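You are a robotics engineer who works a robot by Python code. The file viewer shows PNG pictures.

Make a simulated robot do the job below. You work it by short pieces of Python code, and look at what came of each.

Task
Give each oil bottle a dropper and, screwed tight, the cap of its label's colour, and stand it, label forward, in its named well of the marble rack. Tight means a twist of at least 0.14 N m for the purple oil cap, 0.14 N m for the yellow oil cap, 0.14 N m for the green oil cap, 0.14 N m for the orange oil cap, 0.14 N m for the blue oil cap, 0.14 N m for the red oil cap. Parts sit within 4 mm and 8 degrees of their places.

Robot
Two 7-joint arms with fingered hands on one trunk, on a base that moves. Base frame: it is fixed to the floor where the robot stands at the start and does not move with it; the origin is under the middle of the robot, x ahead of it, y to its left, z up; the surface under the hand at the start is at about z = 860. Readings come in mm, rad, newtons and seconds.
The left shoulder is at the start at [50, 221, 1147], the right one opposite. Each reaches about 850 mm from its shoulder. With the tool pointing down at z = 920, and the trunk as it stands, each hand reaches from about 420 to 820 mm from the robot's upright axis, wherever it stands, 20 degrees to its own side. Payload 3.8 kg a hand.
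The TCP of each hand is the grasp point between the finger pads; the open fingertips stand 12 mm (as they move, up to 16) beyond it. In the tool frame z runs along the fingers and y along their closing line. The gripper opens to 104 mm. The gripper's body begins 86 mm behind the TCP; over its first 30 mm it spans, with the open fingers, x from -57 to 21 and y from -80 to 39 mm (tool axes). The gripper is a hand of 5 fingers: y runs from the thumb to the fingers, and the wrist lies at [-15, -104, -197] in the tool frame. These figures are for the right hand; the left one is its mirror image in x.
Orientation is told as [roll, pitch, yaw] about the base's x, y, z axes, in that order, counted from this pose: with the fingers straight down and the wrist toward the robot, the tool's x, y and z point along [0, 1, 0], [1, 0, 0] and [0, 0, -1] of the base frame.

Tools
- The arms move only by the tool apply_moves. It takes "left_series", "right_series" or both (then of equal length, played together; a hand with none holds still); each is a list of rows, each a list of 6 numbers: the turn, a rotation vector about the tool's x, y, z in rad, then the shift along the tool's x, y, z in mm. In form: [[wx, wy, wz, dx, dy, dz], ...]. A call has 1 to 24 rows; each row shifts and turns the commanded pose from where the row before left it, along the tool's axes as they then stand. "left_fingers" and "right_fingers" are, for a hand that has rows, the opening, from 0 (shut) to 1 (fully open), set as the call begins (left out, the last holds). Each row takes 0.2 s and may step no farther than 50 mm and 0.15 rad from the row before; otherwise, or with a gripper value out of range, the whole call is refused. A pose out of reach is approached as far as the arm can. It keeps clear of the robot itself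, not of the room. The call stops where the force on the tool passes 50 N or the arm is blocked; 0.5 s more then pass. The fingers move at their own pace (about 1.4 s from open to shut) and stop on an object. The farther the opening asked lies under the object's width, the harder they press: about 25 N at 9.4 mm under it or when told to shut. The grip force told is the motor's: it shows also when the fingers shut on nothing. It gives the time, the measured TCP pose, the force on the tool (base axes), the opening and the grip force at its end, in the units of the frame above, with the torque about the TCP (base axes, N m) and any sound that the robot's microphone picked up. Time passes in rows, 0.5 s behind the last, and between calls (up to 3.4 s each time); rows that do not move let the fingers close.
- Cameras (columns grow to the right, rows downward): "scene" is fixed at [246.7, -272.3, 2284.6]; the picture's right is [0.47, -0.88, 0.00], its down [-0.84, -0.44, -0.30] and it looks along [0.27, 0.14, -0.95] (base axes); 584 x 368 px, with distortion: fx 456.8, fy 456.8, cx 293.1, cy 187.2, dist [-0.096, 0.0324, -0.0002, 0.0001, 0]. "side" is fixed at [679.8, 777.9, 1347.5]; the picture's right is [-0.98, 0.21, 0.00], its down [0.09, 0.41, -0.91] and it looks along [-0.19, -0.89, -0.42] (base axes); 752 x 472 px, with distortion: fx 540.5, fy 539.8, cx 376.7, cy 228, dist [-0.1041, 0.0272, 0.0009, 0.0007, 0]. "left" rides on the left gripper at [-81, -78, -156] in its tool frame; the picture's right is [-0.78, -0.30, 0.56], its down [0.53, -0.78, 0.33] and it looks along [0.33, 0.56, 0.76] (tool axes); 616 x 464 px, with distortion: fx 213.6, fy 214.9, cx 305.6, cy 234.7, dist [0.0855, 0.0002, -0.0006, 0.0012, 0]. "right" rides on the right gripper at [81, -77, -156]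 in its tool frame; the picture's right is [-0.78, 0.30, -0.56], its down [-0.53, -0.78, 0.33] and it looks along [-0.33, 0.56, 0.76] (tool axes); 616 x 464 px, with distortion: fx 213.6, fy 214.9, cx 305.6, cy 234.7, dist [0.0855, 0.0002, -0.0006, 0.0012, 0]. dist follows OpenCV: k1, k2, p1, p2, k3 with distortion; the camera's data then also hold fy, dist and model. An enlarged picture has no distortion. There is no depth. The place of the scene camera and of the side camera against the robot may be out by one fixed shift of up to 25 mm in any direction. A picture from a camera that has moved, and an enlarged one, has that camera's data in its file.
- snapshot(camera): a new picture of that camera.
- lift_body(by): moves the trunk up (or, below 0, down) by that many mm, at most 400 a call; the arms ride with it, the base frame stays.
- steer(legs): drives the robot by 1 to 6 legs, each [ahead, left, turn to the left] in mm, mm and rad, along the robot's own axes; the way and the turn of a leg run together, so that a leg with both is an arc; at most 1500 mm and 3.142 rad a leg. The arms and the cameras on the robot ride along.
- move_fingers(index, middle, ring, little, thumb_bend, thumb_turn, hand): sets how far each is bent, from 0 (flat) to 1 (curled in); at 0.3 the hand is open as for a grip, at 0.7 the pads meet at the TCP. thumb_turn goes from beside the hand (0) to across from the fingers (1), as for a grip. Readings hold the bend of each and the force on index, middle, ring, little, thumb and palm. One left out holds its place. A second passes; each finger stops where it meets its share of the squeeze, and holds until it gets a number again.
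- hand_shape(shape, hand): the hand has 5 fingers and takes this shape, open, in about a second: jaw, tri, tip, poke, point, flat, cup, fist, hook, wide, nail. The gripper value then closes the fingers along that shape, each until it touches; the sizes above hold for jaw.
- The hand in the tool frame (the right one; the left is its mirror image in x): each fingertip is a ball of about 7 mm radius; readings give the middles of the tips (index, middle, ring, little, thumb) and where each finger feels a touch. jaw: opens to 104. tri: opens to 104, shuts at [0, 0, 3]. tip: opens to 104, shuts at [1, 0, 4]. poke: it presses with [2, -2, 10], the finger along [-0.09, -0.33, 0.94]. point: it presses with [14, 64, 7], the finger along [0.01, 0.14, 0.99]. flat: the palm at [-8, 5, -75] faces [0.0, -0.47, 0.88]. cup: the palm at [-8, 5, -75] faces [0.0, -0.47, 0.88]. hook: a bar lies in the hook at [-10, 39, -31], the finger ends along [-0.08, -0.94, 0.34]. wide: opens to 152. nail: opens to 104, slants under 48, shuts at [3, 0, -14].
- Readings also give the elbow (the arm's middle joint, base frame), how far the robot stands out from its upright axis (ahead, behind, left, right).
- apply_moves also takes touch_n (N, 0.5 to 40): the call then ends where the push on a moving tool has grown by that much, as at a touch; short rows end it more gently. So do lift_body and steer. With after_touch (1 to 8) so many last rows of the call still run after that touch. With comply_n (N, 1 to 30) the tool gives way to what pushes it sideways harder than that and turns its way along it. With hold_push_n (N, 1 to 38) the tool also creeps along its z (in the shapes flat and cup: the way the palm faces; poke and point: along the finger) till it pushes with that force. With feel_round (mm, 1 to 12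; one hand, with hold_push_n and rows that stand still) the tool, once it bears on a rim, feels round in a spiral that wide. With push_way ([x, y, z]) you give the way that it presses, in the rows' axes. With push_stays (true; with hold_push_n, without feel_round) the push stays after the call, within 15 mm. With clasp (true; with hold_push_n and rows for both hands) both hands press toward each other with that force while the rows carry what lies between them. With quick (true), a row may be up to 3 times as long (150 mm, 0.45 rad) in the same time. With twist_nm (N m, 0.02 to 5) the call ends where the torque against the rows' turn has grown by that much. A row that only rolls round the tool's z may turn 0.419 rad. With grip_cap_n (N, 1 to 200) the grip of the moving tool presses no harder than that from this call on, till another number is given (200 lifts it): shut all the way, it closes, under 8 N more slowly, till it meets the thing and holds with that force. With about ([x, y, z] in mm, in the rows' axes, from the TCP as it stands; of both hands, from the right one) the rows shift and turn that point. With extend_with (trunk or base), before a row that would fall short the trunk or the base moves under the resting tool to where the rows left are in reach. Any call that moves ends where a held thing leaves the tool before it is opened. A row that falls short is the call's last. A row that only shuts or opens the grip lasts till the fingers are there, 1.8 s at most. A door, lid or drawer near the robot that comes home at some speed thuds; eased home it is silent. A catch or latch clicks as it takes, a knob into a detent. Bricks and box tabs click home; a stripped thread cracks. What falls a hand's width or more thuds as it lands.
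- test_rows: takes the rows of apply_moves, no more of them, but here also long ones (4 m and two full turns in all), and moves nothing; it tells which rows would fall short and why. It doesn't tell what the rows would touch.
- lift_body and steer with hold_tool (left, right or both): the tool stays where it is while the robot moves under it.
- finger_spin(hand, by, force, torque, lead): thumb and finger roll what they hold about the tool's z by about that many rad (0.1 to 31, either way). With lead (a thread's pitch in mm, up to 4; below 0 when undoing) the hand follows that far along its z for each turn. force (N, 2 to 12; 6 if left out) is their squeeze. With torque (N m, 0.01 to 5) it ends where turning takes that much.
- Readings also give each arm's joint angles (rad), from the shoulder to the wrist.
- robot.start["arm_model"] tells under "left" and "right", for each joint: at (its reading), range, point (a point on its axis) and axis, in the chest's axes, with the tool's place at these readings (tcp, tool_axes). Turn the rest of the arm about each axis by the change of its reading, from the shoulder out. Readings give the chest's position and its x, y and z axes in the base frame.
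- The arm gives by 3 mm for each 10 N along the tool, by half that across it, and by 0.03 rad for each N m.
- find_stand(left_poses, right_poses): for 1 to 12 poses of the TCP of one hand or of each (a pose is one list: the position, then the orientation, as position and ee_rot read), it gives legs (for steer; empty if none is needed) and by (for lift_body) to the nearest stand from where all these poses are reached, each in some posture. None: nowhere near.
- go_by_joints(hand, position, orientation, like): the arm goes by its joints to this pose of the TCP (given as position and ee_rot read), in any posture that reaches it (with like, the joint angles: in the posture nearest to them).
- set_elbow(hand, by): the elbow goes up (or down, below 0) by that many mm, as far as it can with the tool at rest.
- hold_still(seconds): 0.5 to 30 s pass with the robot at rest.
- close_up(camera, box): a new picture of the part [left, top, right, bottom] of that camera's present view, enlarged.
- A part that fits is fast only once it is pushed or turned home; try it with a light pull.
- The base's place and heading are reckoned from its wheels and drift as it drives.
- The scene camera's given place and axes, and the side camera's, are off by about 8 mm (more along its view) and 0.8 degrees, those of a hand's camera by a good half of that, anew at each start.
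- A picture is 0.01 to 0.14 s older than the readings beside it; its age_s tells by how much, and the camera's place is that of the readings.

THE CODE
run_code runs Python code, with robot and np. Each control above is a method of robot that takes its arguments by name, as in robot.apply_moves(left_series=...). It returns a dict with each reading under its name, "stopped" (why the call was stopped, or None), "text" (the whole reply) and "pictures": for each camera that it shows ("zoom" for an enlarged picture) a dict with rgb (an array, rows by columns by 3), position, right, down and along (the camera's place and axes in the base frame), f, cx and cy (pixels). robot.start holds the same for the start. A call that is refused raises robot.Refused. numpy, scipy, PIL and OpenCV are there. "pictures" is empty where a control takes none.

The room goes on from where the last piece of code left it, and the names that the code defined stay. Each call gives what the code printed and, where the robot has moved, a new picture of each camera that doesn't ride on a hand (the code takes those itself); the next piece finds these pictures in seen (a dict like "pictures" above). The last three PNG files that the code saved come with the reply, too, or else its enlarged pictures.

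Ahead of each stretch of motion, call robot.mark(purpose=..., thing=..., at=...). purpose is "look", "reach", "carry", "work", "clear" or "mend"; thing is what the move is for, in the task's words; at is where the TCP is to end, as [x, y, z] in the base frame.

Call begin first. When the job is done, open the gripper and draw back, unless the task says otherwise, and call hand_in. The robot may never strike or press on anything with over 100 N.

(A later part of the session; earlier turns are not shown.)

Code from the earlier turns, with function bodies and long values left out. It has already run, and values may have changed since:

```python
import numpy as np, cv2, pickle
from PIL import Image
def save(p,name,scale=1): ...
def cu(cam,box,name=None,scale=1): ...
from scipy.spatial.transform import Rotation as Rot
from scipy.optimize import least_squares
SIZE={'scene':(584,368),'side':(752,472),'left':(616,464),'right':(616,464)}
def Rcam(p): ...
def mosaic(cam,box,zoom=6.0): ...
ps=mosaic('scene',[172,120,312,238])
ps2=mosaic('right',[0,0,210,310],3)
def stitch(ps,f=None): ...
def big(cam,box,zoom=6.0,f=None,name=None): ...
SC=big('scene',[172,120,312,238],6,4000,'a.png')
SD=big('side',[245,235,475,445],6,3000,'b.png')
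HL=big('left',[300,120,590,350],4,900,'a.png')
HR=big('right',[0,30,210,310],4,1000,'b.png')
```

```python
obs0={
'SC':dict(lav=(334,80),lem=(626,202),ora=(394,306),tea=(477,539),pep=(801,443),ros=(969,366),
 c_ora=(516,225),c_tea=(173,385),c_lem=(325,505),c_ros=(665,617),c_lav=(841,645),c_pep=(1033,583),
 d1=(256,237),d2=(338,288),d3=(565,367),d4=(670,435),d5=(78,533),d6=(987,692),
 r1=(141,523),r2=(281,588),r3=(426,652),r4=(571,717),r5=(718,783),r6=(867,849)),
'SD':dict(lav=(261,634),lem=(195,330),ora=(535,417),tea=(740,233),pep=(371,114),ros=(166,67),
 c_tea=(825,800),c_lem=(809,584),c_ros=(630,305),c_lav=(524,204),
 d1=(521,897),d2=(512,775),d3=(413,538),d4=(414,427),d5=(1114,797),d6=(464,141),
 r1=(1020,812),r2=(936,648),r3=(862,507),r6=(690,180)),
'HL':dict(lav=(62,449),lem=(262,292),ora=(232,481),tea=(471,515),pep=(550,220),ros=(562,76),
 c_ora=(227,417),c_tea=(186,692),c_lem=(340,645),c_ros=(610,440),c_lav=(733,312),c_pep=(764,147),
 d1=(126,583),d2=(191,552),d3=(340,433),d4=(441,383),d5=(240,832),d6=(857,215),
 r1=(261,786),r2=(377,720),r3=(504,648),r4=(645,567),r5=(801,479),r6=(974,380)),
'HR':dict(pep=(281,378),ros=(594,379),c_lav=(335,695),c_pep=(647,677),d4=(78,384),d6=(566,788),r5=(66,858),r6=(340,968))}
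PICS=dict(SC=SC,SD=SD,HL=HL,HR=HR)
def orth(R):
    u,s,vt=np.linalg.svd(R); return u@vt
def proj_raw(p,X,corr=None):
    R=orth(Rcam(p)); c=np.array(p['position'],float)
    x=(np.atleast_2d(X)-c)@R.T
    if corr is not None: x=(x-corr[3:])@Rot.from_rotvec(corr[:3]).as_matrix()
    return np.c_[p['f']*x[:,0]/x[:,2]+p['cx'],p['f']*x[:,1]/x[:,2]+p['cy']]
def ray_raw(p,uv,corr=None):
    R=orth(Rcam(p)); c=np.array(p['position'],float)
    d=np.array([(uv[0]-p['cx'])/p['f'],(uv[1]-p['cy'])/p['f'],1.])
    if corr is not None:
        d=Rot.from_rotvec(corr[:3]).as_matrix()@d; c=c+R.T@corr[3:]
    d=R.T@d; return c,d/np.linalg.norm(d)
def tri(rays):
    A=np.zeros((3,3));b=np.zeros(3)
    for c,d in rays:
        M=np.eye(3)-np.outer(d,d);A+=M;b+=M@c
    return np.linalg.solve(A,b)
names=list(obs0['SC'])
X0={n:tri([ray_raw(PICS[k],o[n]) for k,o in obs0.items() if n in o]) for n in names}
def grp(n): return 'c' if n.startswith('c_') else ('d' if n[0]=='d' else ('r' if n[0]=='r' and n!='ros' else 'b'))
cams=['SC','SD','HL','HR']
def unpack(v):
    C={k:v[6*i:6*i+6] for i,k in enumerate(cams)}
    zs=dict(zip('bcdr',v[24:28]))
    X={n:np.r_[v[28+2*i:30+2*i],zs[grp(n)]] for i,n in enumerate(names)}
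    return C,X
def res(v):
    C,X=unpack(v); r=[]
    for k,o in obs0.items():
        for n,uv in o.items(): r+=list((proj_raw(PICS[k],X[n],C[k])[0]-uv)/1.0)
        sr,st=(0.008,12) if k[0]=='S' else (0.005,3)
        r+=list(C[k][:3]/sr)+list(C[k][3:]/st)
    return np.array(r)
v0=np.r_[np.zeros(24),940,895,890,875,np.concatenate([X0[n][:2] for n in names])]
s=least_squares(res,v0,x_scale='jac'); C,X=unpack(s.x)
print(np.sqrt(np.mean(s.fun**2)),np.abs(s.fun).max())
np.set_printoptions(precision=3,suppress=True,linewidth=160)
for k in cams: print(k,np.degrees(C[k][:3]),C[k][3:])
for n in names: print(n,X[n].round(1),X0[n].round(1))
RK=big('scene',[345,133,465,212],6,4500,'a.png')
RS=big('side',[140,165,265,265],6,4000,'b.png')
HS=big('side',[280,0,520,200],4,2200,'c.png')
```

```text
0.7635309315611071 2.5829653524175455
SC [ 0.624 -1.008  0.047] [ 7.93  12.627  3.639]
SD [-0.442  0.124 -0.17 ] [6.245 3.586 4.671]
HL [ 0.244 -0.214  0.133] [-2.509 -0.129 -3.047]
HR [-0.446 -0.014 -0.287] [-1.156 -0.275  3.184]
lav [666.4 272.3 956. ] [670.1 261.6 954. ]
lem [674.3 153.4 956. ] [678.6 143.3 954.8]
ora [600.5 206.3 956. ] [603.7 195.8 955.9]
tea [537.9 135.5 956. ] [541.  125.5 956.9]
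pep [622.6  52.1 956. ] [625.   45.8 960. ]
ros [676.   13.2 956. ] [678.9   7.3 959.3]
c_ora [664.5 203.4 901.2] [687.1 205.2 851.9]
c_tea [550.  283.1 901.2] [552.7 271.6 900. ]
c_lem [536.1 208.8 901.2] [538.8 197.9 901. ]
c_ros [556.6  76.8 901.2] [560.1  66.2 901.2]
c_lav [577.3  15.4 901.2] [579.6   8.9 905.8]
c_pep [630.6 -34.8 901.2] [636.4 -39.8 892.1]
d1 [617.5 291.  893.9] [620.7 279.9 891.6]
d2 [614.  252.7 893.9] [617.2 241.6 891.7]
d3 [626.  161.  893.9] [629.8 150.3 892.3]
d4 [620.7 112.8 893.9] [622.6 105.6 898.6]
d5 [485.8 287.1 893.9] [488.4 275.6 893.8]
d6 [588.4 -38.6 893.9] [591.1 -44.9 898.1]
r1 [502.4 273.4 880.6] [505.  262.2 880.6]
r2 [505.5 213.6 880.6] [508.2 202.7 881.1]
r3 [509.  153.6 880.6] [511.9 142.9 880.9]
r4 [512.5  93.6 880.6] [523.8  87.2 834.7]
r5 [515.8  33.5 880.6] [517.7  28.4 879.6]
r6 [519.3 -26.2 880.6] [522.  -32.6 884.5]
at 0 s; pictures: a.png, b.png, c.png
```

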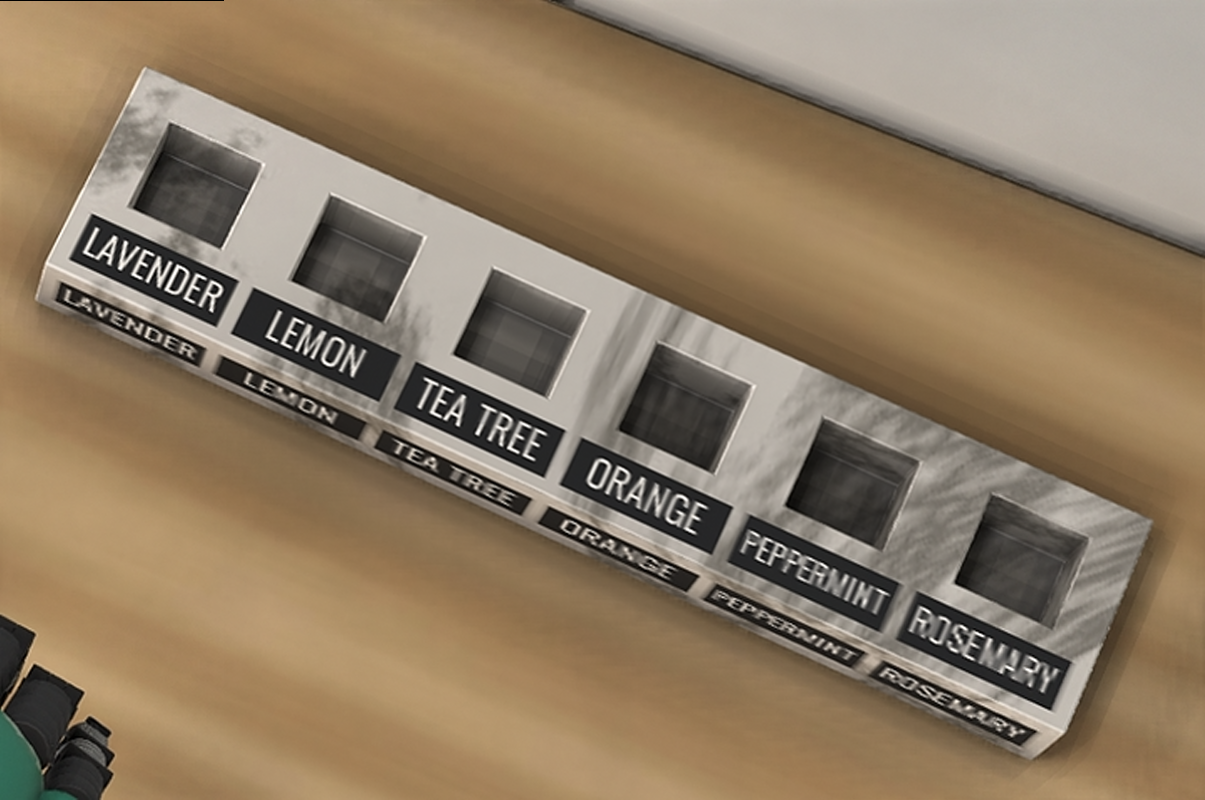

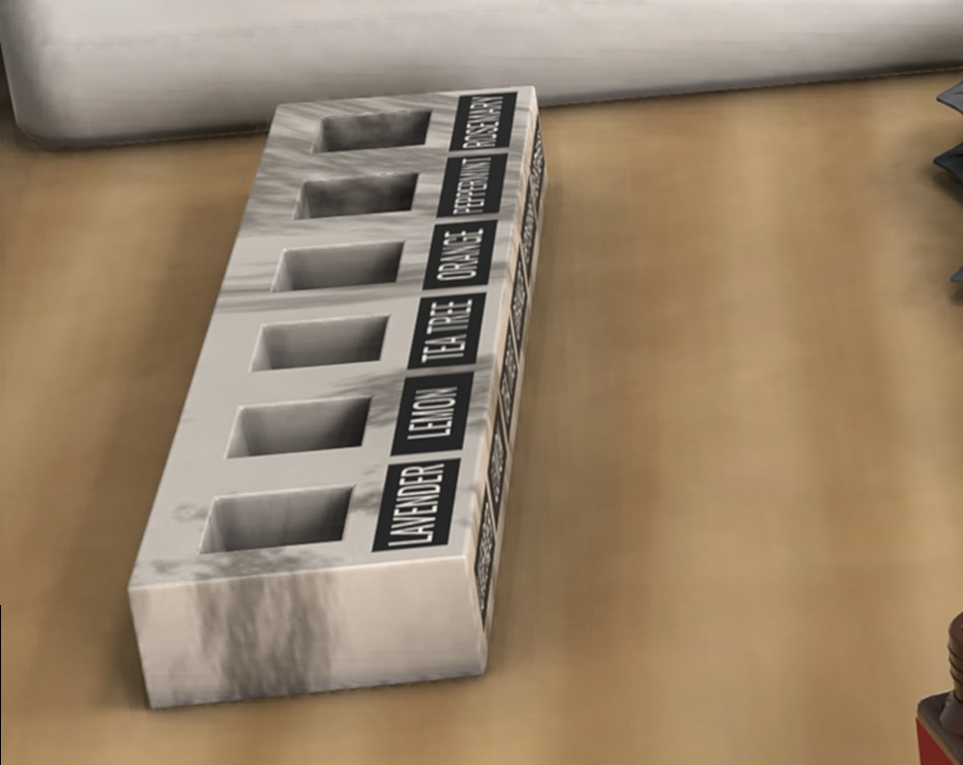

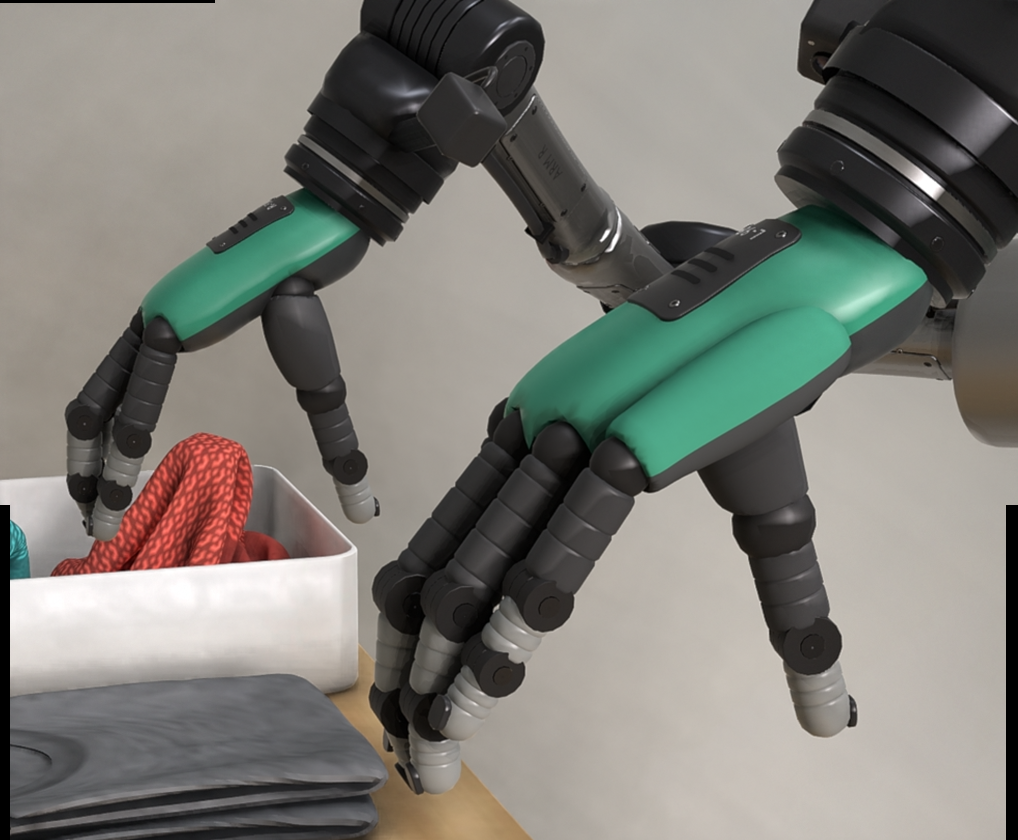

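```python
r=robot.snapshot(camera='left'); print([k for k in r.keys()]); print(r['text'])
R0=np.array([[0,1,0],[1,0,0],[0,0,-1.]]).T
def Rtool(rpy): return Rot.from_euler('xyz',rpy).as_matrix()@R0
def rpy_of(R): return Rot.from_matrix(R@R0.T).as_euler('xyz')
ST=robot.start
def tcp(st,h): return np.array(st[h+'_position'],float),Rtool(st[h+'_ee_rot'])
def projfull(p,X,corr=None):
    # with distortion, for plain pictures
    R=orth(Rcam(p)); c=np.array(p['position'],float)
    x=(np.atleast_2d(X)-c)@R.T
    if corr is not None: x=(x-corr[3:])@Rot.from_rotvec(corr[:3]).as_matrix()
    K=np.array([[p['f'],0,p['cx']],[0,p.get('fy',p['f']),p['cy']],[0,0,1]])
    return cv2.projectPoints(x,np.zeros(3),np.zeros(3),K,np.array(p.get('dist',np.zeros(5)),float))[0][:,0]
CORR=dict(scene=C['SC'],side=C['SD'],left=C['HL'],right=C['HR'])
def zoom_at(cam,Xw,zoom=6.0,base=None):
    base=base or robot.snapshot(camera=cam)['pictures'][cam]
    u,v=projfull(base,Xw,CORR[cam])[0]; W,H=SIZE[cam]; w,h=W/zoom,H/zoom
    l=min(max(0,u-w/2),W-w); t=min(max(0,v-h/2),H-h)
    return robot.close_up(camera=cam,box=[float(l),float(t),float(l+w),float(t+h)])['pictures']['zoom']
def crop(p,uv,half,scale):
    # new picture dict: centred on uv, enlarged
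    s=scale; n=int(2*half*s)
    M=np.array([[s,0,n/2-s*uv[0]],[0,s,n/2-s*uv[1]]])
    q={k:p[k] for k in ('position','right','down','along')}
    q.update(f=p['f']*s,cx=s*p['cx']+M[0,2],cy=s*p['cy']+M[1,2],rgb=cv2.warpAffine(p['rgb'],M,(n,n),flags=cv2.INTER_CUBIC))
    return q
def sphere_outline(p,Xc,r,corr,n=60):
    c,_=ray_raw(p,(0,0),corr); d=Xc-c; D=np.linalg.norm(d); d=d/D
    a=np.cross(d,[0.3,0.2,1]);a/=np.linalg.norm(a);b=np.cross(d,a)
    t=np.linspace(0,2*np.pi,n); rr=r*np.sqrt(1-r*r/D/D)
    return proj_raw(p,Xc-d*r*r/D+rr*(np.outer(np.cos(t),a)+np.outer(np.sin(t),b)),corr)
def draw(img,pts,col=(0,255,0),closed=False,dots=False):
    pts=np.asarray(pts)
    if dots:
        for q in pts: cv2.circle(img,(int(round(q[0]*16)),int(round(q[1]*16))),16,col,-1,cv2.LINE_AA,4)
    else: cv2.polylines(img,[np.round(pts*16).astype(np.int32)],closed,col,1,cv2.LINE_AA,4)
def sheet(imgs,cols,name):
    h=max(i.shape[0] for i in imgs);w=max(i.shape[1] for i in imgs)
    rows=(len(imgs)+cols-1)//cols; S=np.zeros((rows*h,cols*w,3),np.uint8)
    for k,i in enumerate(imgs): S[k//cols*h:k//cols*h+i.shape[0],k%cols*w:k%cols*w+i.shape[1]]=i
    Image.fromarray(S).save(name)
TIPJ={'right':{'index':np.array([6,58.8,2.8]),'thumb':np.array([0,-59.6,2.1])},'left':{'index':np.array([-6,58.8,2.8]),'thumb':np.array([0,-59.6,2.1])}}
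TP={};imgs=[]
for cam,h,fn in [('left','left','thumb'),('left','left','index'),('right','right','thumb'),('right','right','index'),('side','left','thumb'),('side','right','thumb'),('side','right','index'),('scene','left','index')]:
    P,R=tcp(ST,h); Xw=P+R@TIPJ[h][fn]
    z=zoom_at(cam,Xw); uv=proj_raw(z,Xw,CORR[cam])[0]
    rad=np.linalg.norm(sphere_outline(z,Xw,7,CORR[cam])-uv,axis=1).mean()
    q=crop(z,uv,rad*2.5,150/(rad*2.5)); TP[cam,h,fn]=(q,Xw)
    im=q['rgb'].copy(); draw(im,sphere_outline(q,Xw,7,CORR[cam],30),dots=True); imgs.append(im)
sheet(imgs,4,'a.png')
```

```text
['stopped', 'text', 'taken', 'pictures']
taken
at 0 s; pictures: a.png
```

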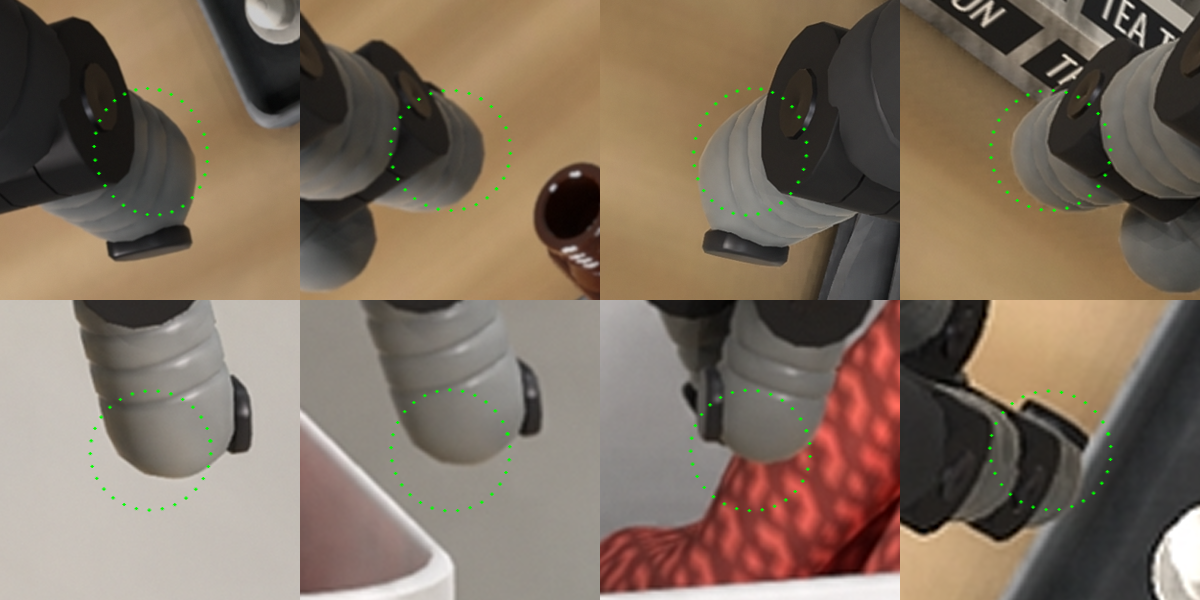

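```python
RR=big('right',[265,145,365,235],6,1800,'a.png')
RL=big('left',[455,0,590,70],6,1400,'b.png')
```

```text
at 0 s; pictures: a.png, b.png
```

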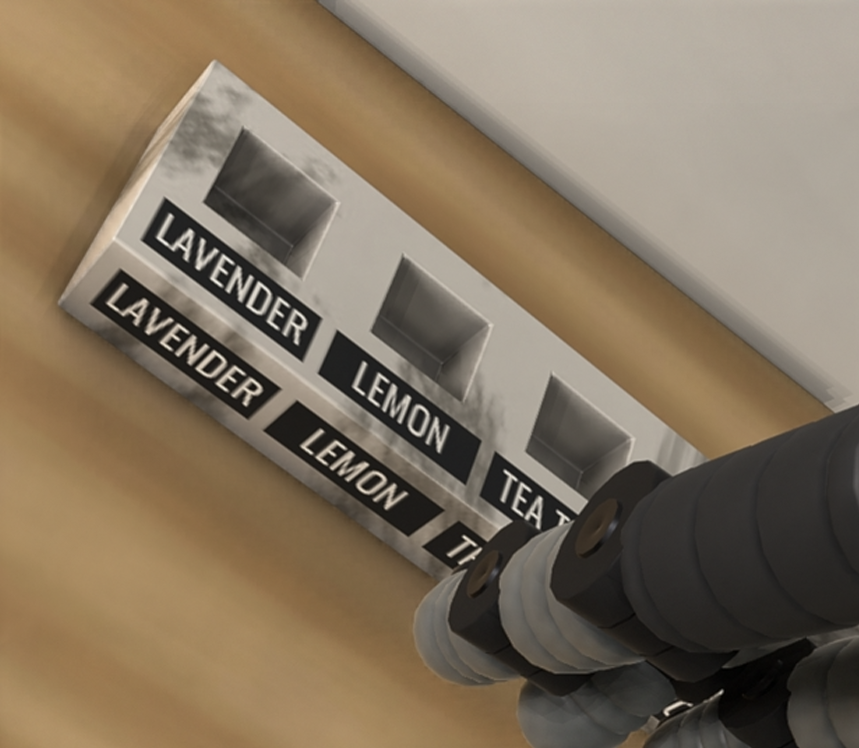

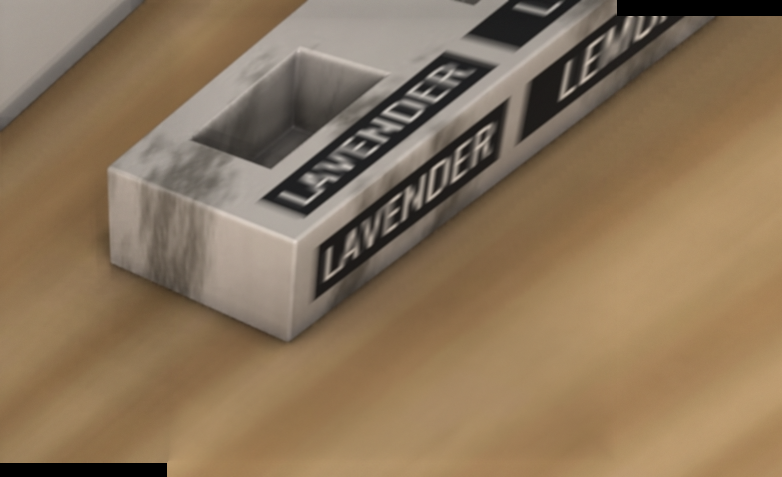

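```python
def meta(p): return {k:p[k] for k in ('position','right','down','along','f','cx','cy')}
OBS=[]  # (cam, picmeta, name, uv, sigma)
camof=dict(SC='scene',SD='side',HL='left',HR='right')
for k,o in obs0.items():
    for n,uv in o.items(): OBS.append((camof[k],meta(PICS[k]),n,np.array(uv,float),1.5 if n[0] in 'cd' else 1.0))
WN=['lav','lem','tea','ora','pep','ros']
def addw(cam,p,d,sig=1.5):
    for n,uv in d.items(): OBS.append((cam,meta(p),n,np.array(uv,float),sig))
def wells(lst,order):
    d={}
    for w,pts in zip(WN,lst):
        for o,uv in zip(order,pts):
            if uv is not None: d['w_'+w+'_'+o]=uv
    return d
addw('scene',RK,wells([[(170,122),(267,164),(223,250),(128,207)],[(331,192),(428,235),(386,323),(289,279)],[(493,267),(590,308),(549,398),(452,355)],[(658,341),(756,384),(717,474),(618,430)],[(823,416),(922,461),(885,550),(786,507)],[(991,492),(1089,537),(1055,628),(954,584)]],['BL','BR','FR','FL']))
addw('side',RS,wells([[(198,556),(345,539),(355,486),(213,500)],[(225,459),(364,445),(372,396),(238,407)],[(249,372),(381,360),(390,314),(262,325)],[(271,292),(398,281),(406,240),(283,250)],[(293,220),(413,210),(419,172),(304,181)],[(311,153),(426,145),(432,109),(322,117)]],['BL','FL','FR','BR']))
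addw('right',RR,wells([[(244,125),(340,202),(304,280),(203,202)],[(403,252),(494,324),(464,402),(370,330)],[(553,371),(636,438),None,(525,451)]],['BL','BR','FR','FL']))
addw('left',RL,wells([[(190,140),(299,46),(392,74),(269,169)]],['BL','BR','FR','FL']))
addw('scene',RK,dict(k_BL=(145,68),k_FL=(47,264),k_BR=(1152,521),k_FR=(1064,732),kb_FL=(36,298),kb_FR=(1031,759)),2)
addw('side',RS,dict(k_BL=(129,589),k_FL=(466,556),k_BR=(277,104),k_FR=(533,86),kb_BL=(149,709),kb_FL=(485,673)),2)
addw('right',RR,dict(k_BL=(215,60),k_FL=(114,238),kb_FL=(59,303)),2)
addw('left',RL,dict(k_BL=(109,169),k_FL=(296,240),kb_BL=(110,263),kb_FL=(289,342)),2)
KNOWN=[] # (cam, picmeta, Xw, uv, sigma)
for key,uv in zip(TP,[(136,175),(124,152),(158,172),(172,151),(170,117),(160,103),(167,103),(130,168)]):
    KNOWN.append((key[0],meta(TP[key][0]),TP[key][1],np.array(uv,float),7.0))
CAMS=['scene','side','left','right']
def rackpt(n,rk):
    x0,y0,ang,ztop,zb,pitch,ww,dF,dB,dE=rk
    if n.startswith('w_'):
        _,w,o=n.split('_'); i=WN.index(w)
        l=np.array([(ww/2 if o[0]=='B' else -ww/2),-i*pitch+(ww/2 if o[1]=='L' else -ww/2)]); z=ztop
    else:
        k,o=n.split('_'); l=np.array([dB if o[0]=='B' else -dF, dE if o[1]=='L' else -5*pitch-dE]); z=ztop if k=='k' else zb
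    c,s=np.cos(ang),np.sin(ang)
    return np.array([x0+c*l[0]-s*l[1],y0+s*l[0]+c*l[1],z])
def unpack(v):
    C={k:v[6*i:6*i+6] for i,k in enumerate(CAMS)}
    zs=dict(zip('bcdr',v[24:28])); rk=v[28:38]
    X={n:np.r_[v[38+2*i:40+2*i],zs[grp(n)]] for i,n in enumerate(names)}
    return C,X,rk
def fastproj(m,X,Rc,tc):
    if '_R' not in m: m['_R']=orth(Rcam(m))
    x=((X-m['position'])@m['_R'].T-tc)@Rc
    return np.array([m['f']*x[0]/x[2]+m['cx'],m['f']*x[1]/x[2]+m['cy']])
def res(v):
    C,X,rk=unpack(v); r=[]
    RC={k:Rot.from_rotvec(C[k][:3]).as_matrix() for k in C}
    for cam,m,n,uv,sg in OBS:
        P=X[n] if n in X else rackpt(n,rk)
        r+=list((fastproj(m,P,RC[cam],C[cam][3:])-uv)/sg)
    for cam,m,P,uv,sg in KNOWN: r+=list((fastproj(m,P,RC[cam],C[cam][3:])-uv)/sg)
    for k in CAMS:
        sr,st=(0.008,12) if k[0]=='s' else (0.005,3)
        r+=list(C[k][:3]/sr)+list(C[k][3:]/st)
    return np.array(r)
v0=np.r_[np.concatenate([CORR[k] for k in CAMS]),956,901,894,880,[800,-180,0.05,900,865,60,35,45,30,35],np.concatenate([X[n][:2] for n in names])]
s=least_squares(res,v0,x_scale='jac',loss='soft_l1'); C,X,rk=unpack(s.x); CORR=dict(C); VBA=s.x
print(np.sqrt(np.mean(s.fun**2)),np.abs(s.fun).max())
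for k in CAMS: print(k,np.degrees(C[k][:3]),C[k][3:])
for n in names: print(n,X[n].round(1))
print(rk); print(s.fun[2*len(OBS):2*len(OBS)+16])
cov=np.linalg.inv(s.jac.T@s.jac); print(np.sqrt(np.diag(cov))[24:42])
```

```text
0.7036626876896778 3.2138260774545206
scene [ 0.405 -0.684  0.059] [1.383 6.993 5.962]
side [-0.451  0.134 -0.092] [4.036 8.055 6.873]
left [ 0.222 -0.096  0.179] [-0.579 -0.709  2.579]
right [-0.244 -0.209 -0.303] [-2.282  0.646  9.641]
lav [668.7 271.7 951.2]
lem [676.4 152.9 951.2]
ora [602.6 206.  951.2]
tea [540.1 135.3 951.2]
pep [624.7  51.8 951.2]
ros [678.1  13.  951.2]
c_ora [666.7 202.6 896.2]
c_tea [552.4 282.7 896.2]
c_lem [538.3 208.3 896.2]
c_ros [558.7  76.4 896.2]
c_lav [579.4  15.  896.2]
c_pep [632.7 -35.1 896.2]
d1 [619.8 290.3 888.9]
d2 [616.2 252.  888.9]
d3 [628.2 160.4 888.9]
d4 [622.7 112.6 888.9]
d5 [488.1 286.7 888.9]
d6 [590.6 -39.  888.9]
r1 [504.7 272.9 875.5]
r2 [507.8 213.  875.5]
r3 [511.3 153.1 875.5]
r4 [514.6  93.2 875.5]
r5 [518.   33.1 875.5]
r6 [521.5 -26.7 875.5]
[ 856.235 -197.891    0.018  893.287  860.075   58.074   34.4     47.728   31.547   32.757]
[ 0.307  0.416  0.447 -0.049 -0.159  0.613 -0.36  -0.804  0.109 -1.283  0.672  0.611 -0.631  0.848  0.963 -2.019]
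[1.112 1.252 1.288 1.301 1.268 1.303 0.002 1.384 1.51  0.199 0.153 0.28  0.331 0.244 1.136 0.879 0.999 0.665]
at 0 s; pictures: none, as the robot has not moved
```

```python
def onz(cam,p,uv,z):
    c,d=ray_raw(p,uv,CORR[cam]); return c+d*(z-c[2])/d[2]
def axis_pt(cam,p,uv,xy):
    # closest approach of the ray to a vertical axis: returns (signed distance, z)
    c,d=ray_raw(p,uv,CORR[cam]); t=((np.array(xy[:2])-c[:2])@d[:2])/(d[:2]@d[:2]); q=c+t*d
    e=np.array([-d[1],d[0]]);e/=np.linalg.norm(e)
    return round((q[:2]-xy[:2])@e,2),round(q[2],2)
# bottle corners by two views
print('lav bottom', [onz('side',SD,uv,864).round(1) for uv in [(186,935),(249,1021),(380,968)]])
print('ora bottom', [onz('side',SD,uv,864).round(1) for uv in [(456,708),(536,768),(633,720)]])
print('neck',[axis_pt('side',SD,uv,X['lav']) for uv in [(207,640),(316,634),(222,634),(300,634)]])
print('cap',[axis_pt('side',SD,uv,X['c_tea']) for uv in [(756,815),(894,815),(757,900),(891,900)]])
for nm,pts in dict(flange=[(474,949),(572,947)],nipple=[(492,925),(552,925)],plug=[(488,980),(558,980)]).items(): print(nm,[axis_pt('side',SD,uv,X['d1']) for uv in pts])
q=zoom_at('side',(X['d1']+X['d2'])/2-[0,0,10]); DQ=crop(q,proj_raw(q,(X['d1']+X['d2'])/2-[0,0,12],CORR['side'])[0],125,4); save(DQ,'a.png')
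```

```text
lav bottom [array([690. , 259.8, 864. ]), array([678.1, 288. , 864. ]), array([649.6, 278.5, 864. ])]
ora bottom [array([623. , 196.4, 864. ]), array([607.3, 221.9, 864. ]), array([582. , 209.7, 864. ])]
neck [(np.float64(10.82), np.float64(951.4)), (np.float64(-11.07), np.float64(949.57)), (np.float64(7.73), np.float64(952.35)), (np.float64(-7.85), np.float64(949.97))]
cap [(np.float64(14.89), np.float64(891.89)), (np.float64(-14.98), np.float64(892.77)), (np.float64(14.62), np.float64(867.96)), (np.float64(-14.84), np.float64(868.88))]
flange [(np.float64(10.43), np.float64(875.56)), (np.float64(-10.3), np.float64(874.2))]
nipple [(np.float64(6.41), np.float64(881.71)), (np.float64(-6.23), np.float64(880.55))]
plug [(np.float64(7.8), np.float64(866.55)), (np.float64(-7.09), np.float64(865.13))]
at 0 s; pictures: a.png
```

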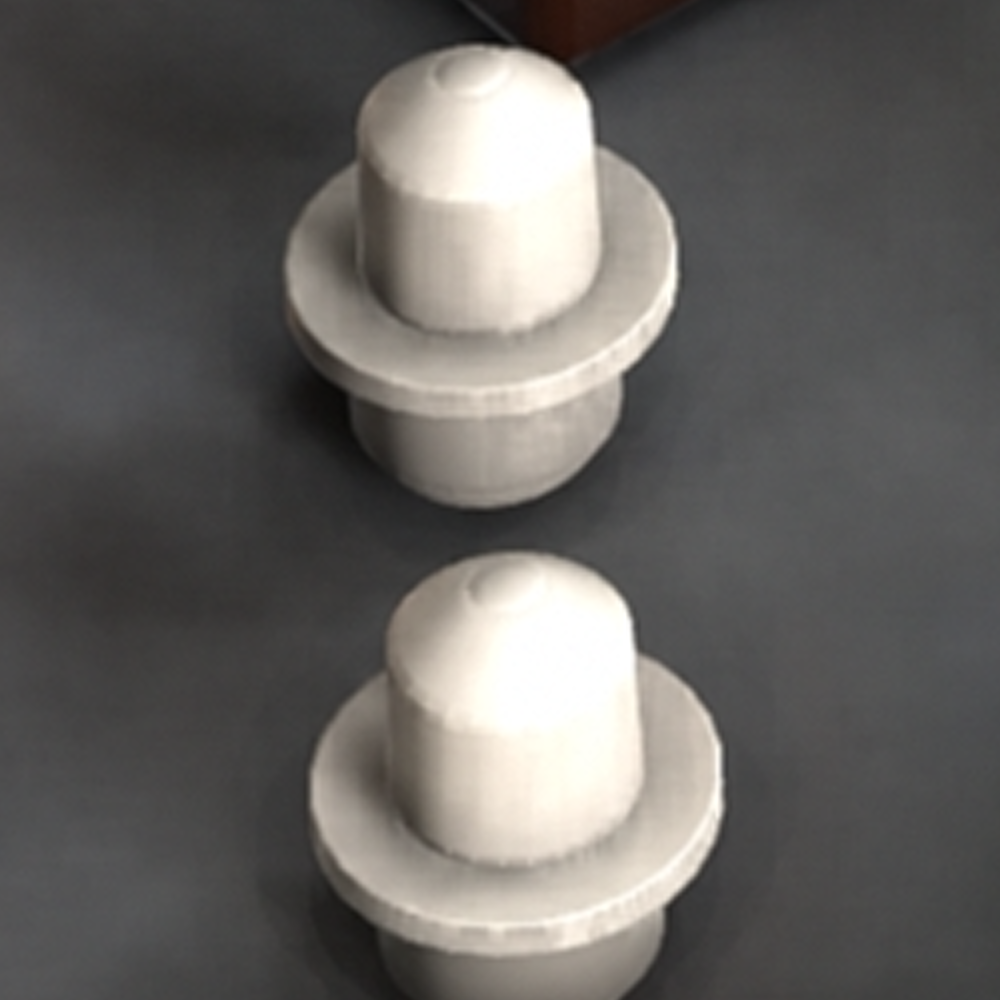

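```python
for nm,uv in dict(tip=(472,70),niptop=(476,128),flL=(285,266),flR=(678,258),flC=(482,262),flb=(482,291),plugb=(486,432),nipL=(358,200),nipR=(599,190),plL=(350,410),plR=(622,400)).items(): print(nm,axis_pt('side',DQ,uv,X['d2']))
# bottle model
def rz(a): c,s=np.cos(a),np.sin(a); return np.array([[c,-s,0],[s,c,0],[0,0,1]])
def circ(c,r,n=40,R=np.eye(3)):
    t=np.linspace(0,2*np.pi,n); return np.asarray(c)+np.c_[r*np.cos(t),r*np.sin(t),0*t]@R.T
def bottle_lines(base,yaw,w=32,hb=66,ht=87.2,R=None):
    R=rz(yaw) if R is None else R
    sq=np.array([[1,1],[1,-1],[-1,-1],[-1,1],[1,1]])*w/2
    L=[np.c_[sq,np.full(5,z)]@R.T+base for z in (0,hb)]
    L+=[np.array([[*q,0],[*q,hb]])@R.T+base for q in sq[:4]]
    L+=[circ(base+R@[0,0,ht],11,R=R),circ(base+R@[0,0,ht],7.8,R=R)]
    return L
# label corners (top-left, top-right, bottom-right, bottom-left as read)
LAB=[('lav','side',SD,[(235,793),(361,752),(369,887),(249,933)]),
('ora','side',SD,[(447,506),(516,559),(520,687),(454,632)]),
('pep','side',SD,[(303,194),(342,228),(350,340),(308,302)]),
('ros','side',SD,[(104,143),(133,178),(143,287),(113,249)]),
('lem','right',HR,[(59,136),(164,104),(203,214),(110,250)]),
('lem','scene',SC,[(649,277),(692,223),(701,262),(661,316)]),
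('tea','scene',SC,[(447,605),(525,603),(536,637),(461,640)]),
('tea','left',HL,[(503,581),(545,525),(557,548),(519,607)])]
BY0=dict(lav=1.9,ora=0.45,pep=0.35,ros=0.3,lem=-1.45,tea=-2.65)
def lres(v):
    yaw=dict(zip(WN,v[:6])); hw,lw,z1,z0=v[6:]; r=[]
    for n,cam,p,pts in LAB:
        P=np.array([[hw,-lw,z1],[hw,lw,z1],[hw,lw,z0],[hw,-lw,z0]])@rz(yaw[n]).T+[*X[n][:2],0]
        r+=list((proj_raw(p,P,CORR[cam])-pts).ravel())
    return np.array(r)
s=least_squares(lres,[BY0[n] for n in WN]+[16,14,925,890]); print(s.x,np.abs(s.fun).max())
BY=dict(zip(WN,s.x[:6])); print({k:round(np.degrees(v),1) for k,v in BY.items()})
for cam,p,nm in [('side',SD,'a.png'),('scene',SC,'b.png')]:
    im=p['rgb'].copy()
    for n in WN:
        for L in bottle_lines(np.r_[X[n][:2],863.5],BY[n],32,67,87.7): draw(im,proj_raw(p,L,CORR[cam]))
    for n in WN:
        for z in (863.5,894.5): draw(im,proj_raw(p,circ(np.r_[X['c_'+n][:2],z],15),CORR[cam]),(0,255,255))
    for i in range(1,7): draw(im,proj_raw(p,circ(np.r_[X['d%d'%i][:2],875.5],10.4),CORR[cam]),(255,0,0))
    Image.fromarray(im).save(nm)
```

```text
tip (np.float64(0.14), np.float64(889.17))
niptop (np.float64(0.06), np.float64(885.23))
flL (np.float64(10.57), np.float64(876.87))
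flR (np.float64(-10.48), np.float64(875.6))
flC (np.float64(0.04), np.float64(876.05))
flb (np.float64(0.1), np.float64(874.05))
plugb (np.float64(0.2), np.float64(864.27))
nipL (np.float64(6.51), np.float64(880.93))
nipR (np.float64(-6.38), np.float64(880.51))
plL (np.float64(7.47), np.float64(866.54))
plR (np.float64(-7.21), np.float64(865.93))
[  1.879  -1.627  -2.644   0.492   0.379   0.311  16.262  13.245 926.646 890.824] 6.347557352224101
{'lav': np.float64(107.7), 'lem': np.float64(-93.2), 'tea': np.float64(-151.5), 'ora': np.float64(28.2), 'pep': np.float64(21.7), 'ros': np.float64(17.8)}
at 0 s; pictures: a.png, b.png
```

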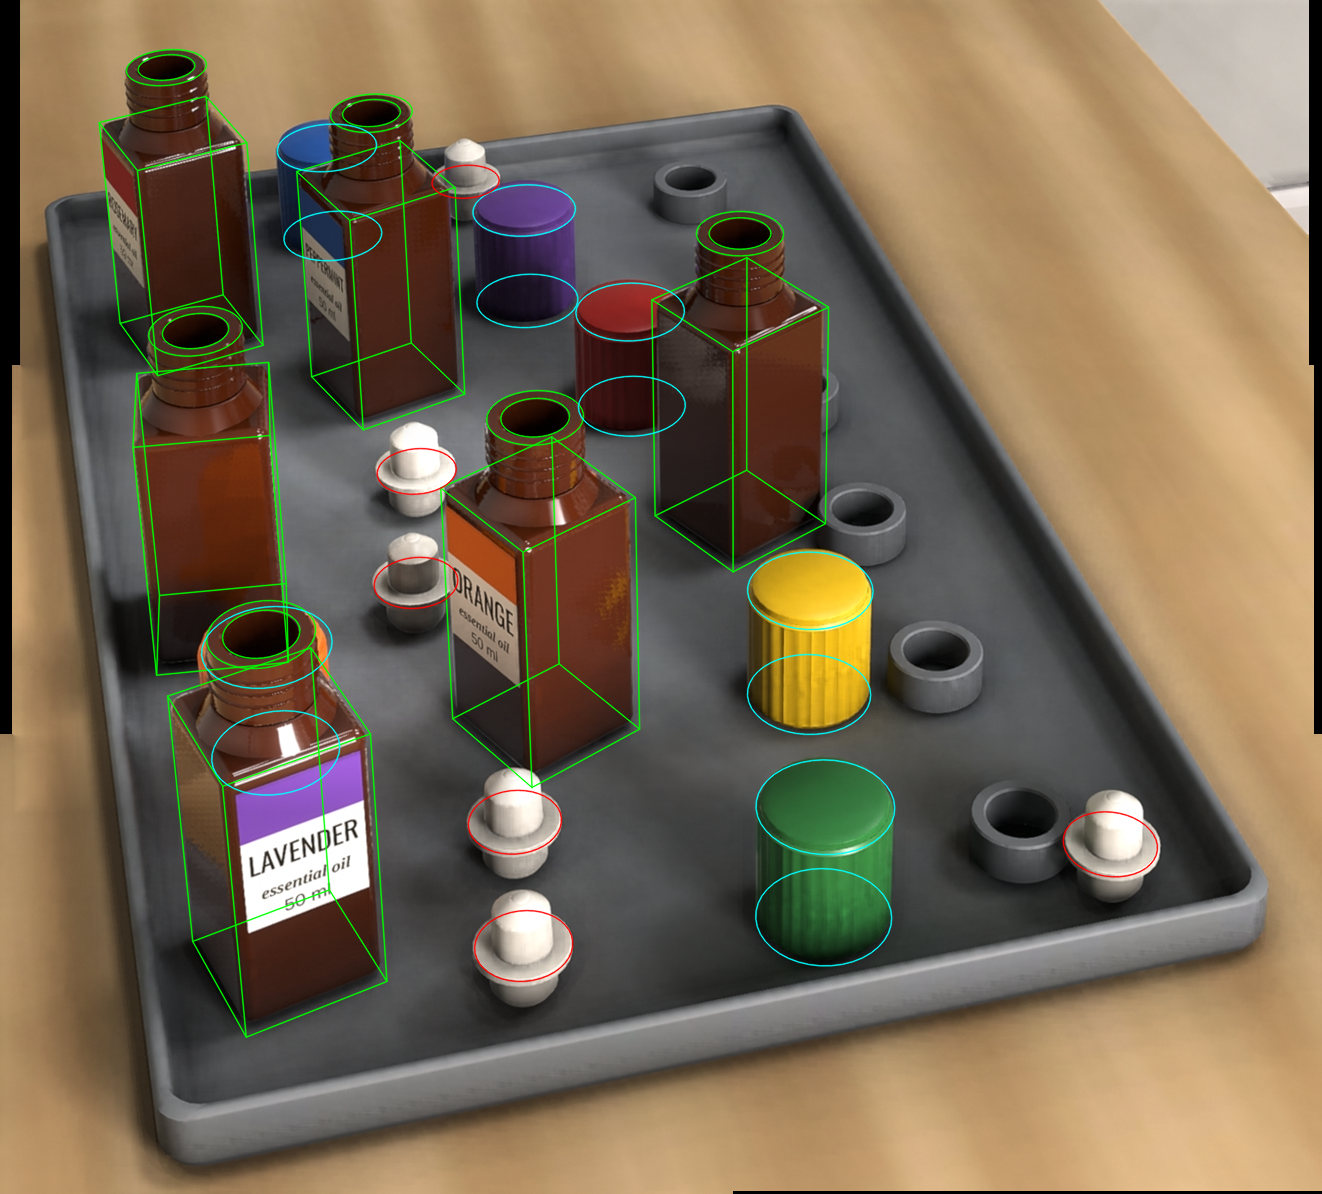

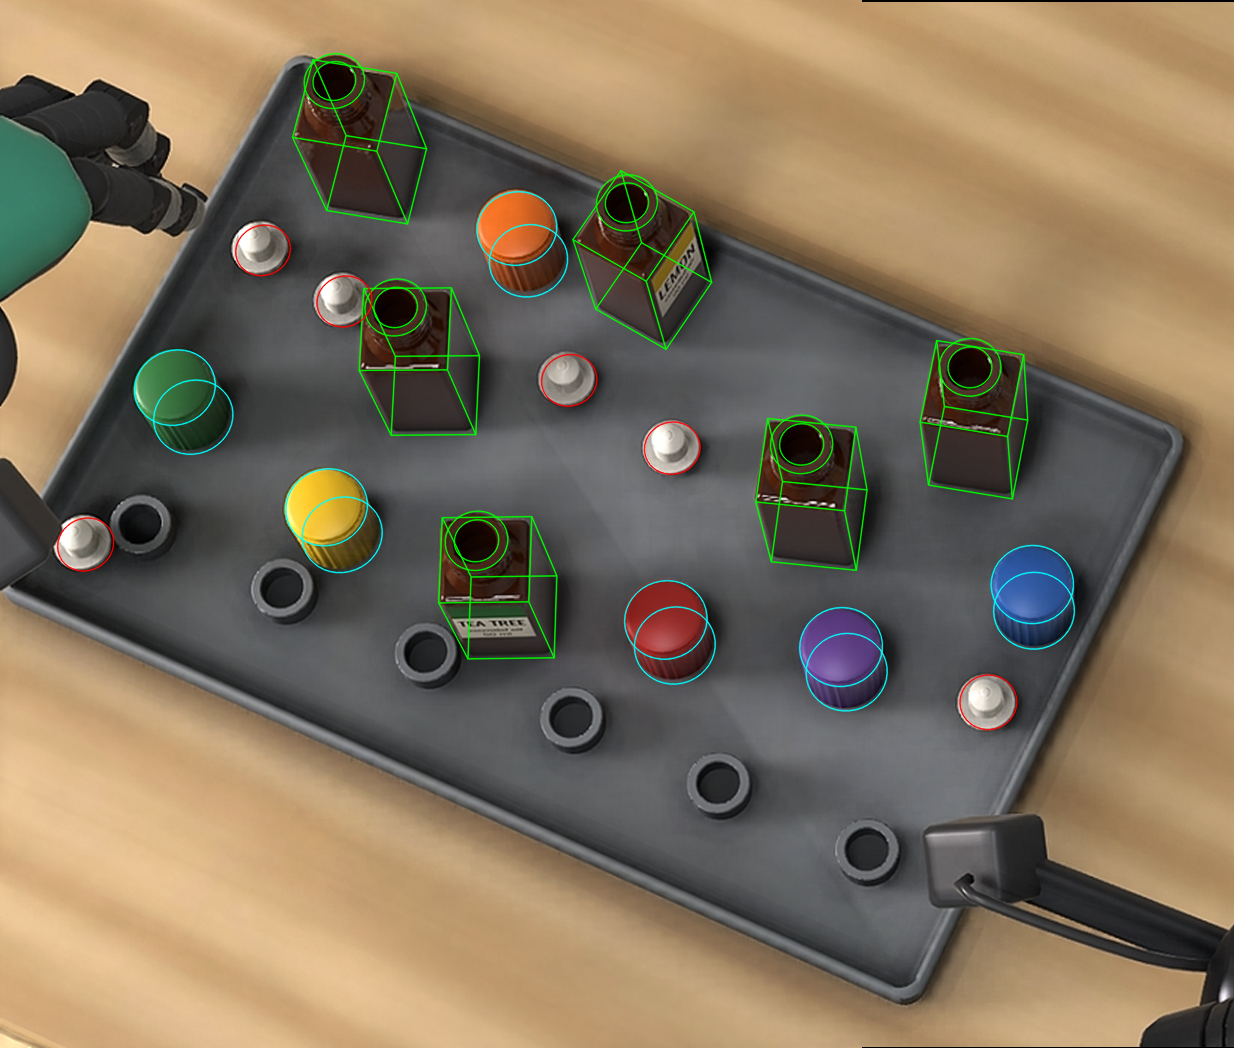

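```python
T1=big('scene',[30,130,330,368],2.5,1800,'a.png')
T2=big('side',[400,0,752,472],2.2,1150,'b.png')
print(T1['rgb'].shape)
```

```text
(982, 1229, 3)
at 0 s; pictures: a.png, b.png
```

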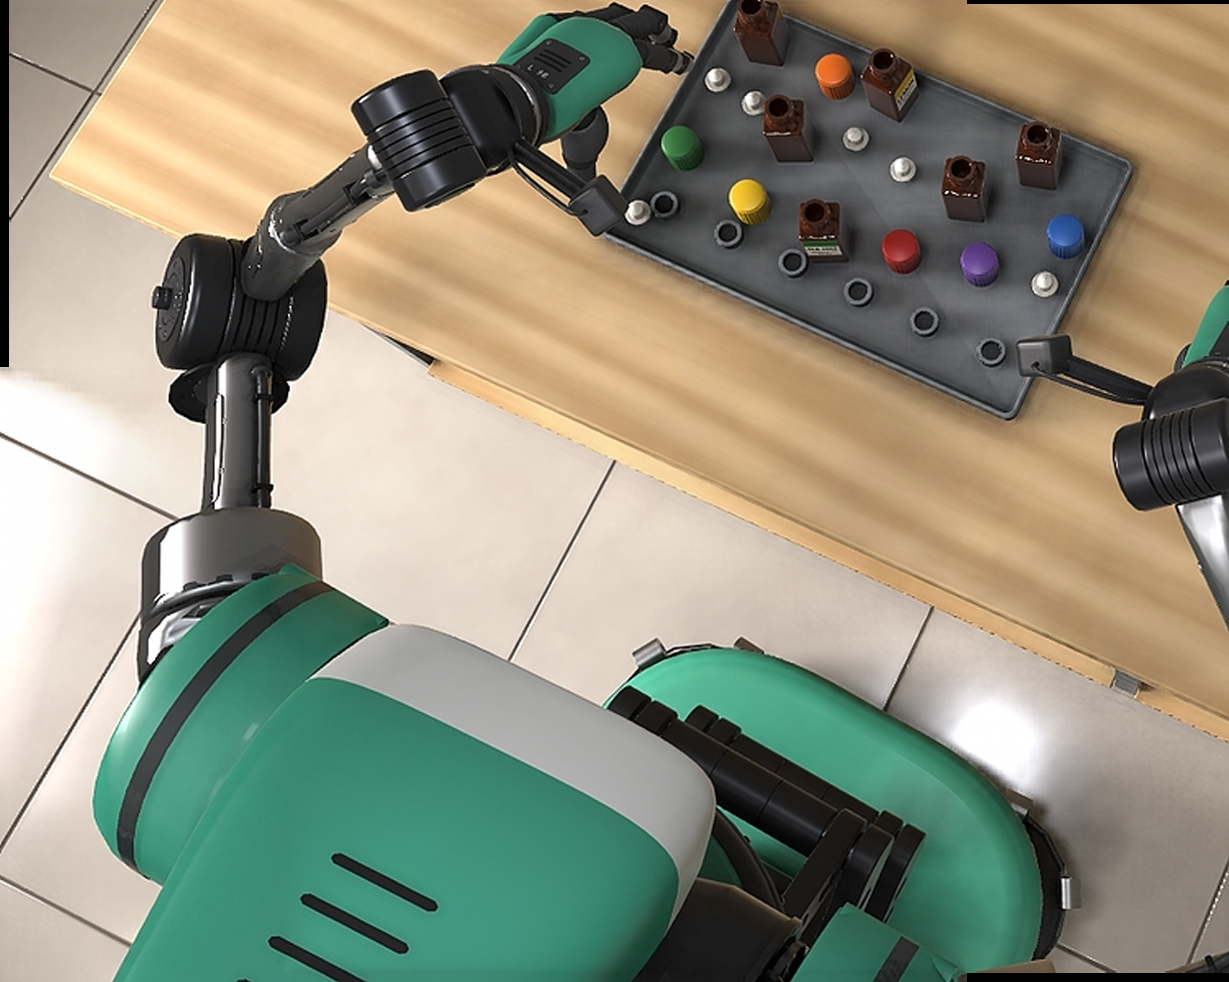

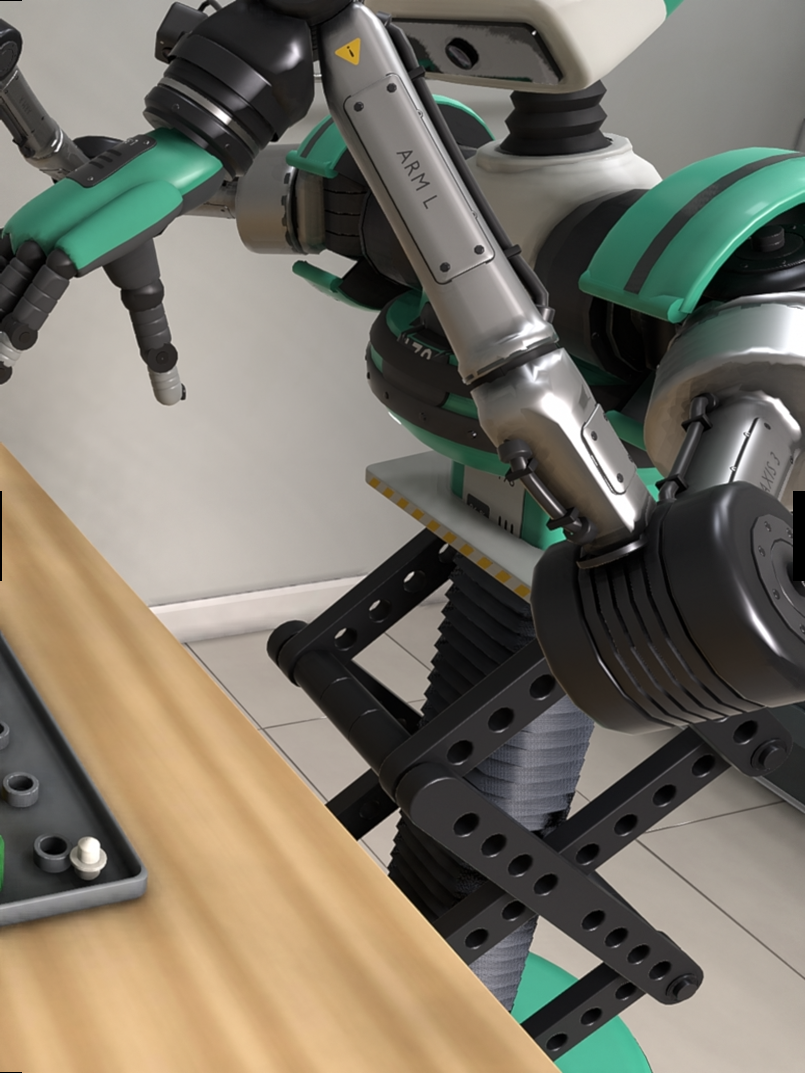

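```python
print('table edge',[onz('scene',T1,uv,860).round() for uv in [(50,177),(345,315),(700,484),(1100,668)]])
print('apron',[onz('scene',T1,uv,800).round() for uv in [(428,372),(1110,685)]])
print('base front z=250/100',[onz('scene',T1,(880,712),z).round() for z in (250,100)],[onz('scene',T1,uv,60).round() for uv in [(745,640),(1025,800),(648,640),(1078,890)]])
print('knee',tri([ray_raw(T1,(622,700),CORR['scene']),ray_raw(T2,(420,790),CORR['side'])]))
print('tray',[onz('scene',SC,uv,877).round() for uv in [(295,58),(1183,432),(912,1000),(0,590)]])
p=ST['pictures']['scene']
def und(p,uv):
    K=np.array([[p['f'],0,p['cx']],[0,p.get('fy',p['f']),p['cy']],[0,0,1]])
    x=cv2.undistortPoints(np.array([[uv]],float),K,np.array(p['dist'],float))[0,0]; return x*p['f']+[p['cx'],p['cy']]
print('shirt',[onz('scene',p,und(p,uv),890).round() for uv in [(380,226),(438,250),(420,314),(357,290)]])
print('wall',[onz('scene',p,und(p,uv),860).round() for uv in [(131,29),(480,165)]])
print('bin',[onz('scene',p,und(p,uv),950).round() for uv in [(490,166),(430,340)]])
AM=ST['arm_model']
def fk(h,q,full=False):
    m=AM[h]; R=np.eye(3); t=np.zeros(3); pts=[];axs=[]
    for i in range(7):
        a=R@np.array(m['axis'][i]); a/=np.linalg.norm(a); p=R@np.array(m['point'][i])+t
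        pts.append(p);axs.append(a)
        Ri=Rot.from_rotvec(a*(q[i]-m['at'][i])).as_matrix(); R=Ri@R; t=Ri@(t-p)+p
    P=R@np.array(m['tcp'])+t; Rt=R@np.array(m['tool_axes']).T
    return (P,Rt,np.array(pts),np.array(axs)) if full else (P,Rt)
for h in ('left','right'):
    P,Rt,pts,axs=fk(h,ST[h+'_joint angles'],True); CA=np.array(ST['chest axes']).T; CP=np.array(ST['chest position'])
    print(h,CA@P+CP,(CA@Rt).round(2),(pts-P)@Rt, axs@Rt)
print(robot.find_stand(right_poses=[[856,-198,970,0,0,0],[861,-488,970,0,0,0],[620,290,885,0,0,0.5],[488,286,885,0,0,0.5]]))
```

```text
table edge [array([286., 752., 860.]), array([303., 460., 860.]), array([321., 128., 860.]), array([ 343., -219.,  860.])]
apron [array([297., 400., 800.]), array([ 340., -230.,  800.])]
base front z=250/100 [array([233.,  -4., 250.]), array([232.,  16., 100.])] [array([228., 208.,  60.]), array([ 225., -180.,   60.]), array([173., 312.,  60.]), array([ 166., -282.,   60.])]
knee [143.266 124.346 739.453]
tray [array([694., 321., 877.]), array([717., -54., 877.]), array([480., -68., 877.]), array([458., 304., 877.])]
shirt [array([ 650., -348.,  890.]), array([ 664., -539.,  890.]), array([ 462., -566.,  890.]), array([ 439., -369.,  890.])]
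wall [array([916., 797., 860.]), array([1005., -562.,  860.])]
bin [array([ 969., -573.,  950.]), array([ 400., -608.,  950.])]
left [ 493.772  220.483 1135.183] [[-0.  1. -0.]
 [ 1.  0. -0.]
 [-0. -0. -1.]] [[ -69.232 -443.087  -11.632]
 [  -0.232 -443.079  -11.656]
 [  59.62  -384.409   13.849]
 [ 189.681 -228.781   52.677]
 [ 143.655 -171.438  -27.876]
 [  15.021 -104.478 -197.249]
 [  15.014  -71.35  -153.326]] [[-1.    -0.     0.   ]
 [-0.     0.399 -0.917]
 [-0.683 -0.67  -0.292]
 [-0.655  0.386  0.65 ]
 [ 0.577 -0.3    0.76 ]
 [-0.771 -0.509  0.384]
 [ 0.    -0.602 -0.799]]
right [ 544.178 -210.777 1092.979] [[ 0.  1.  0.]
 [ 1. -0. -0.]
 [-0.  0. -1.]] [[  57.452 -493.437  -54.985]
 [ -11.548 -493.401  -54.91 ]
 [ -80.604 -440.534  -44.19 ]
 [-227.305 -295.618  -33.335]
 [-171.453 -218.423  -86.376]
 [ -15.069 -104.493 -197.156]
 [ -15.077  -71.342 -153.257]] [[-1.     0.001  0.001]
 [ 0.001 -0.198  0.98 ]
 [-0.788  0.603  0.123]
 [-0.381 -0.321 -0.867]
 [ 0.702  0.511 -0.497]
 [ 0.71  -0.562  0.424]
 [-0.     0.602  0.799]]
{'stopped': None, 'text': 'legs: [[75.0, -225.0, 0.0], [0.0, 0.0, 1.571]]\nby: 0.0', 'legs': [[75.0, -225.0, 0.0], [0.0, 0.0, 1.571]], 'by': 0.0, 'pictures': {}}
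at 0 s; pictures: scene, side
```

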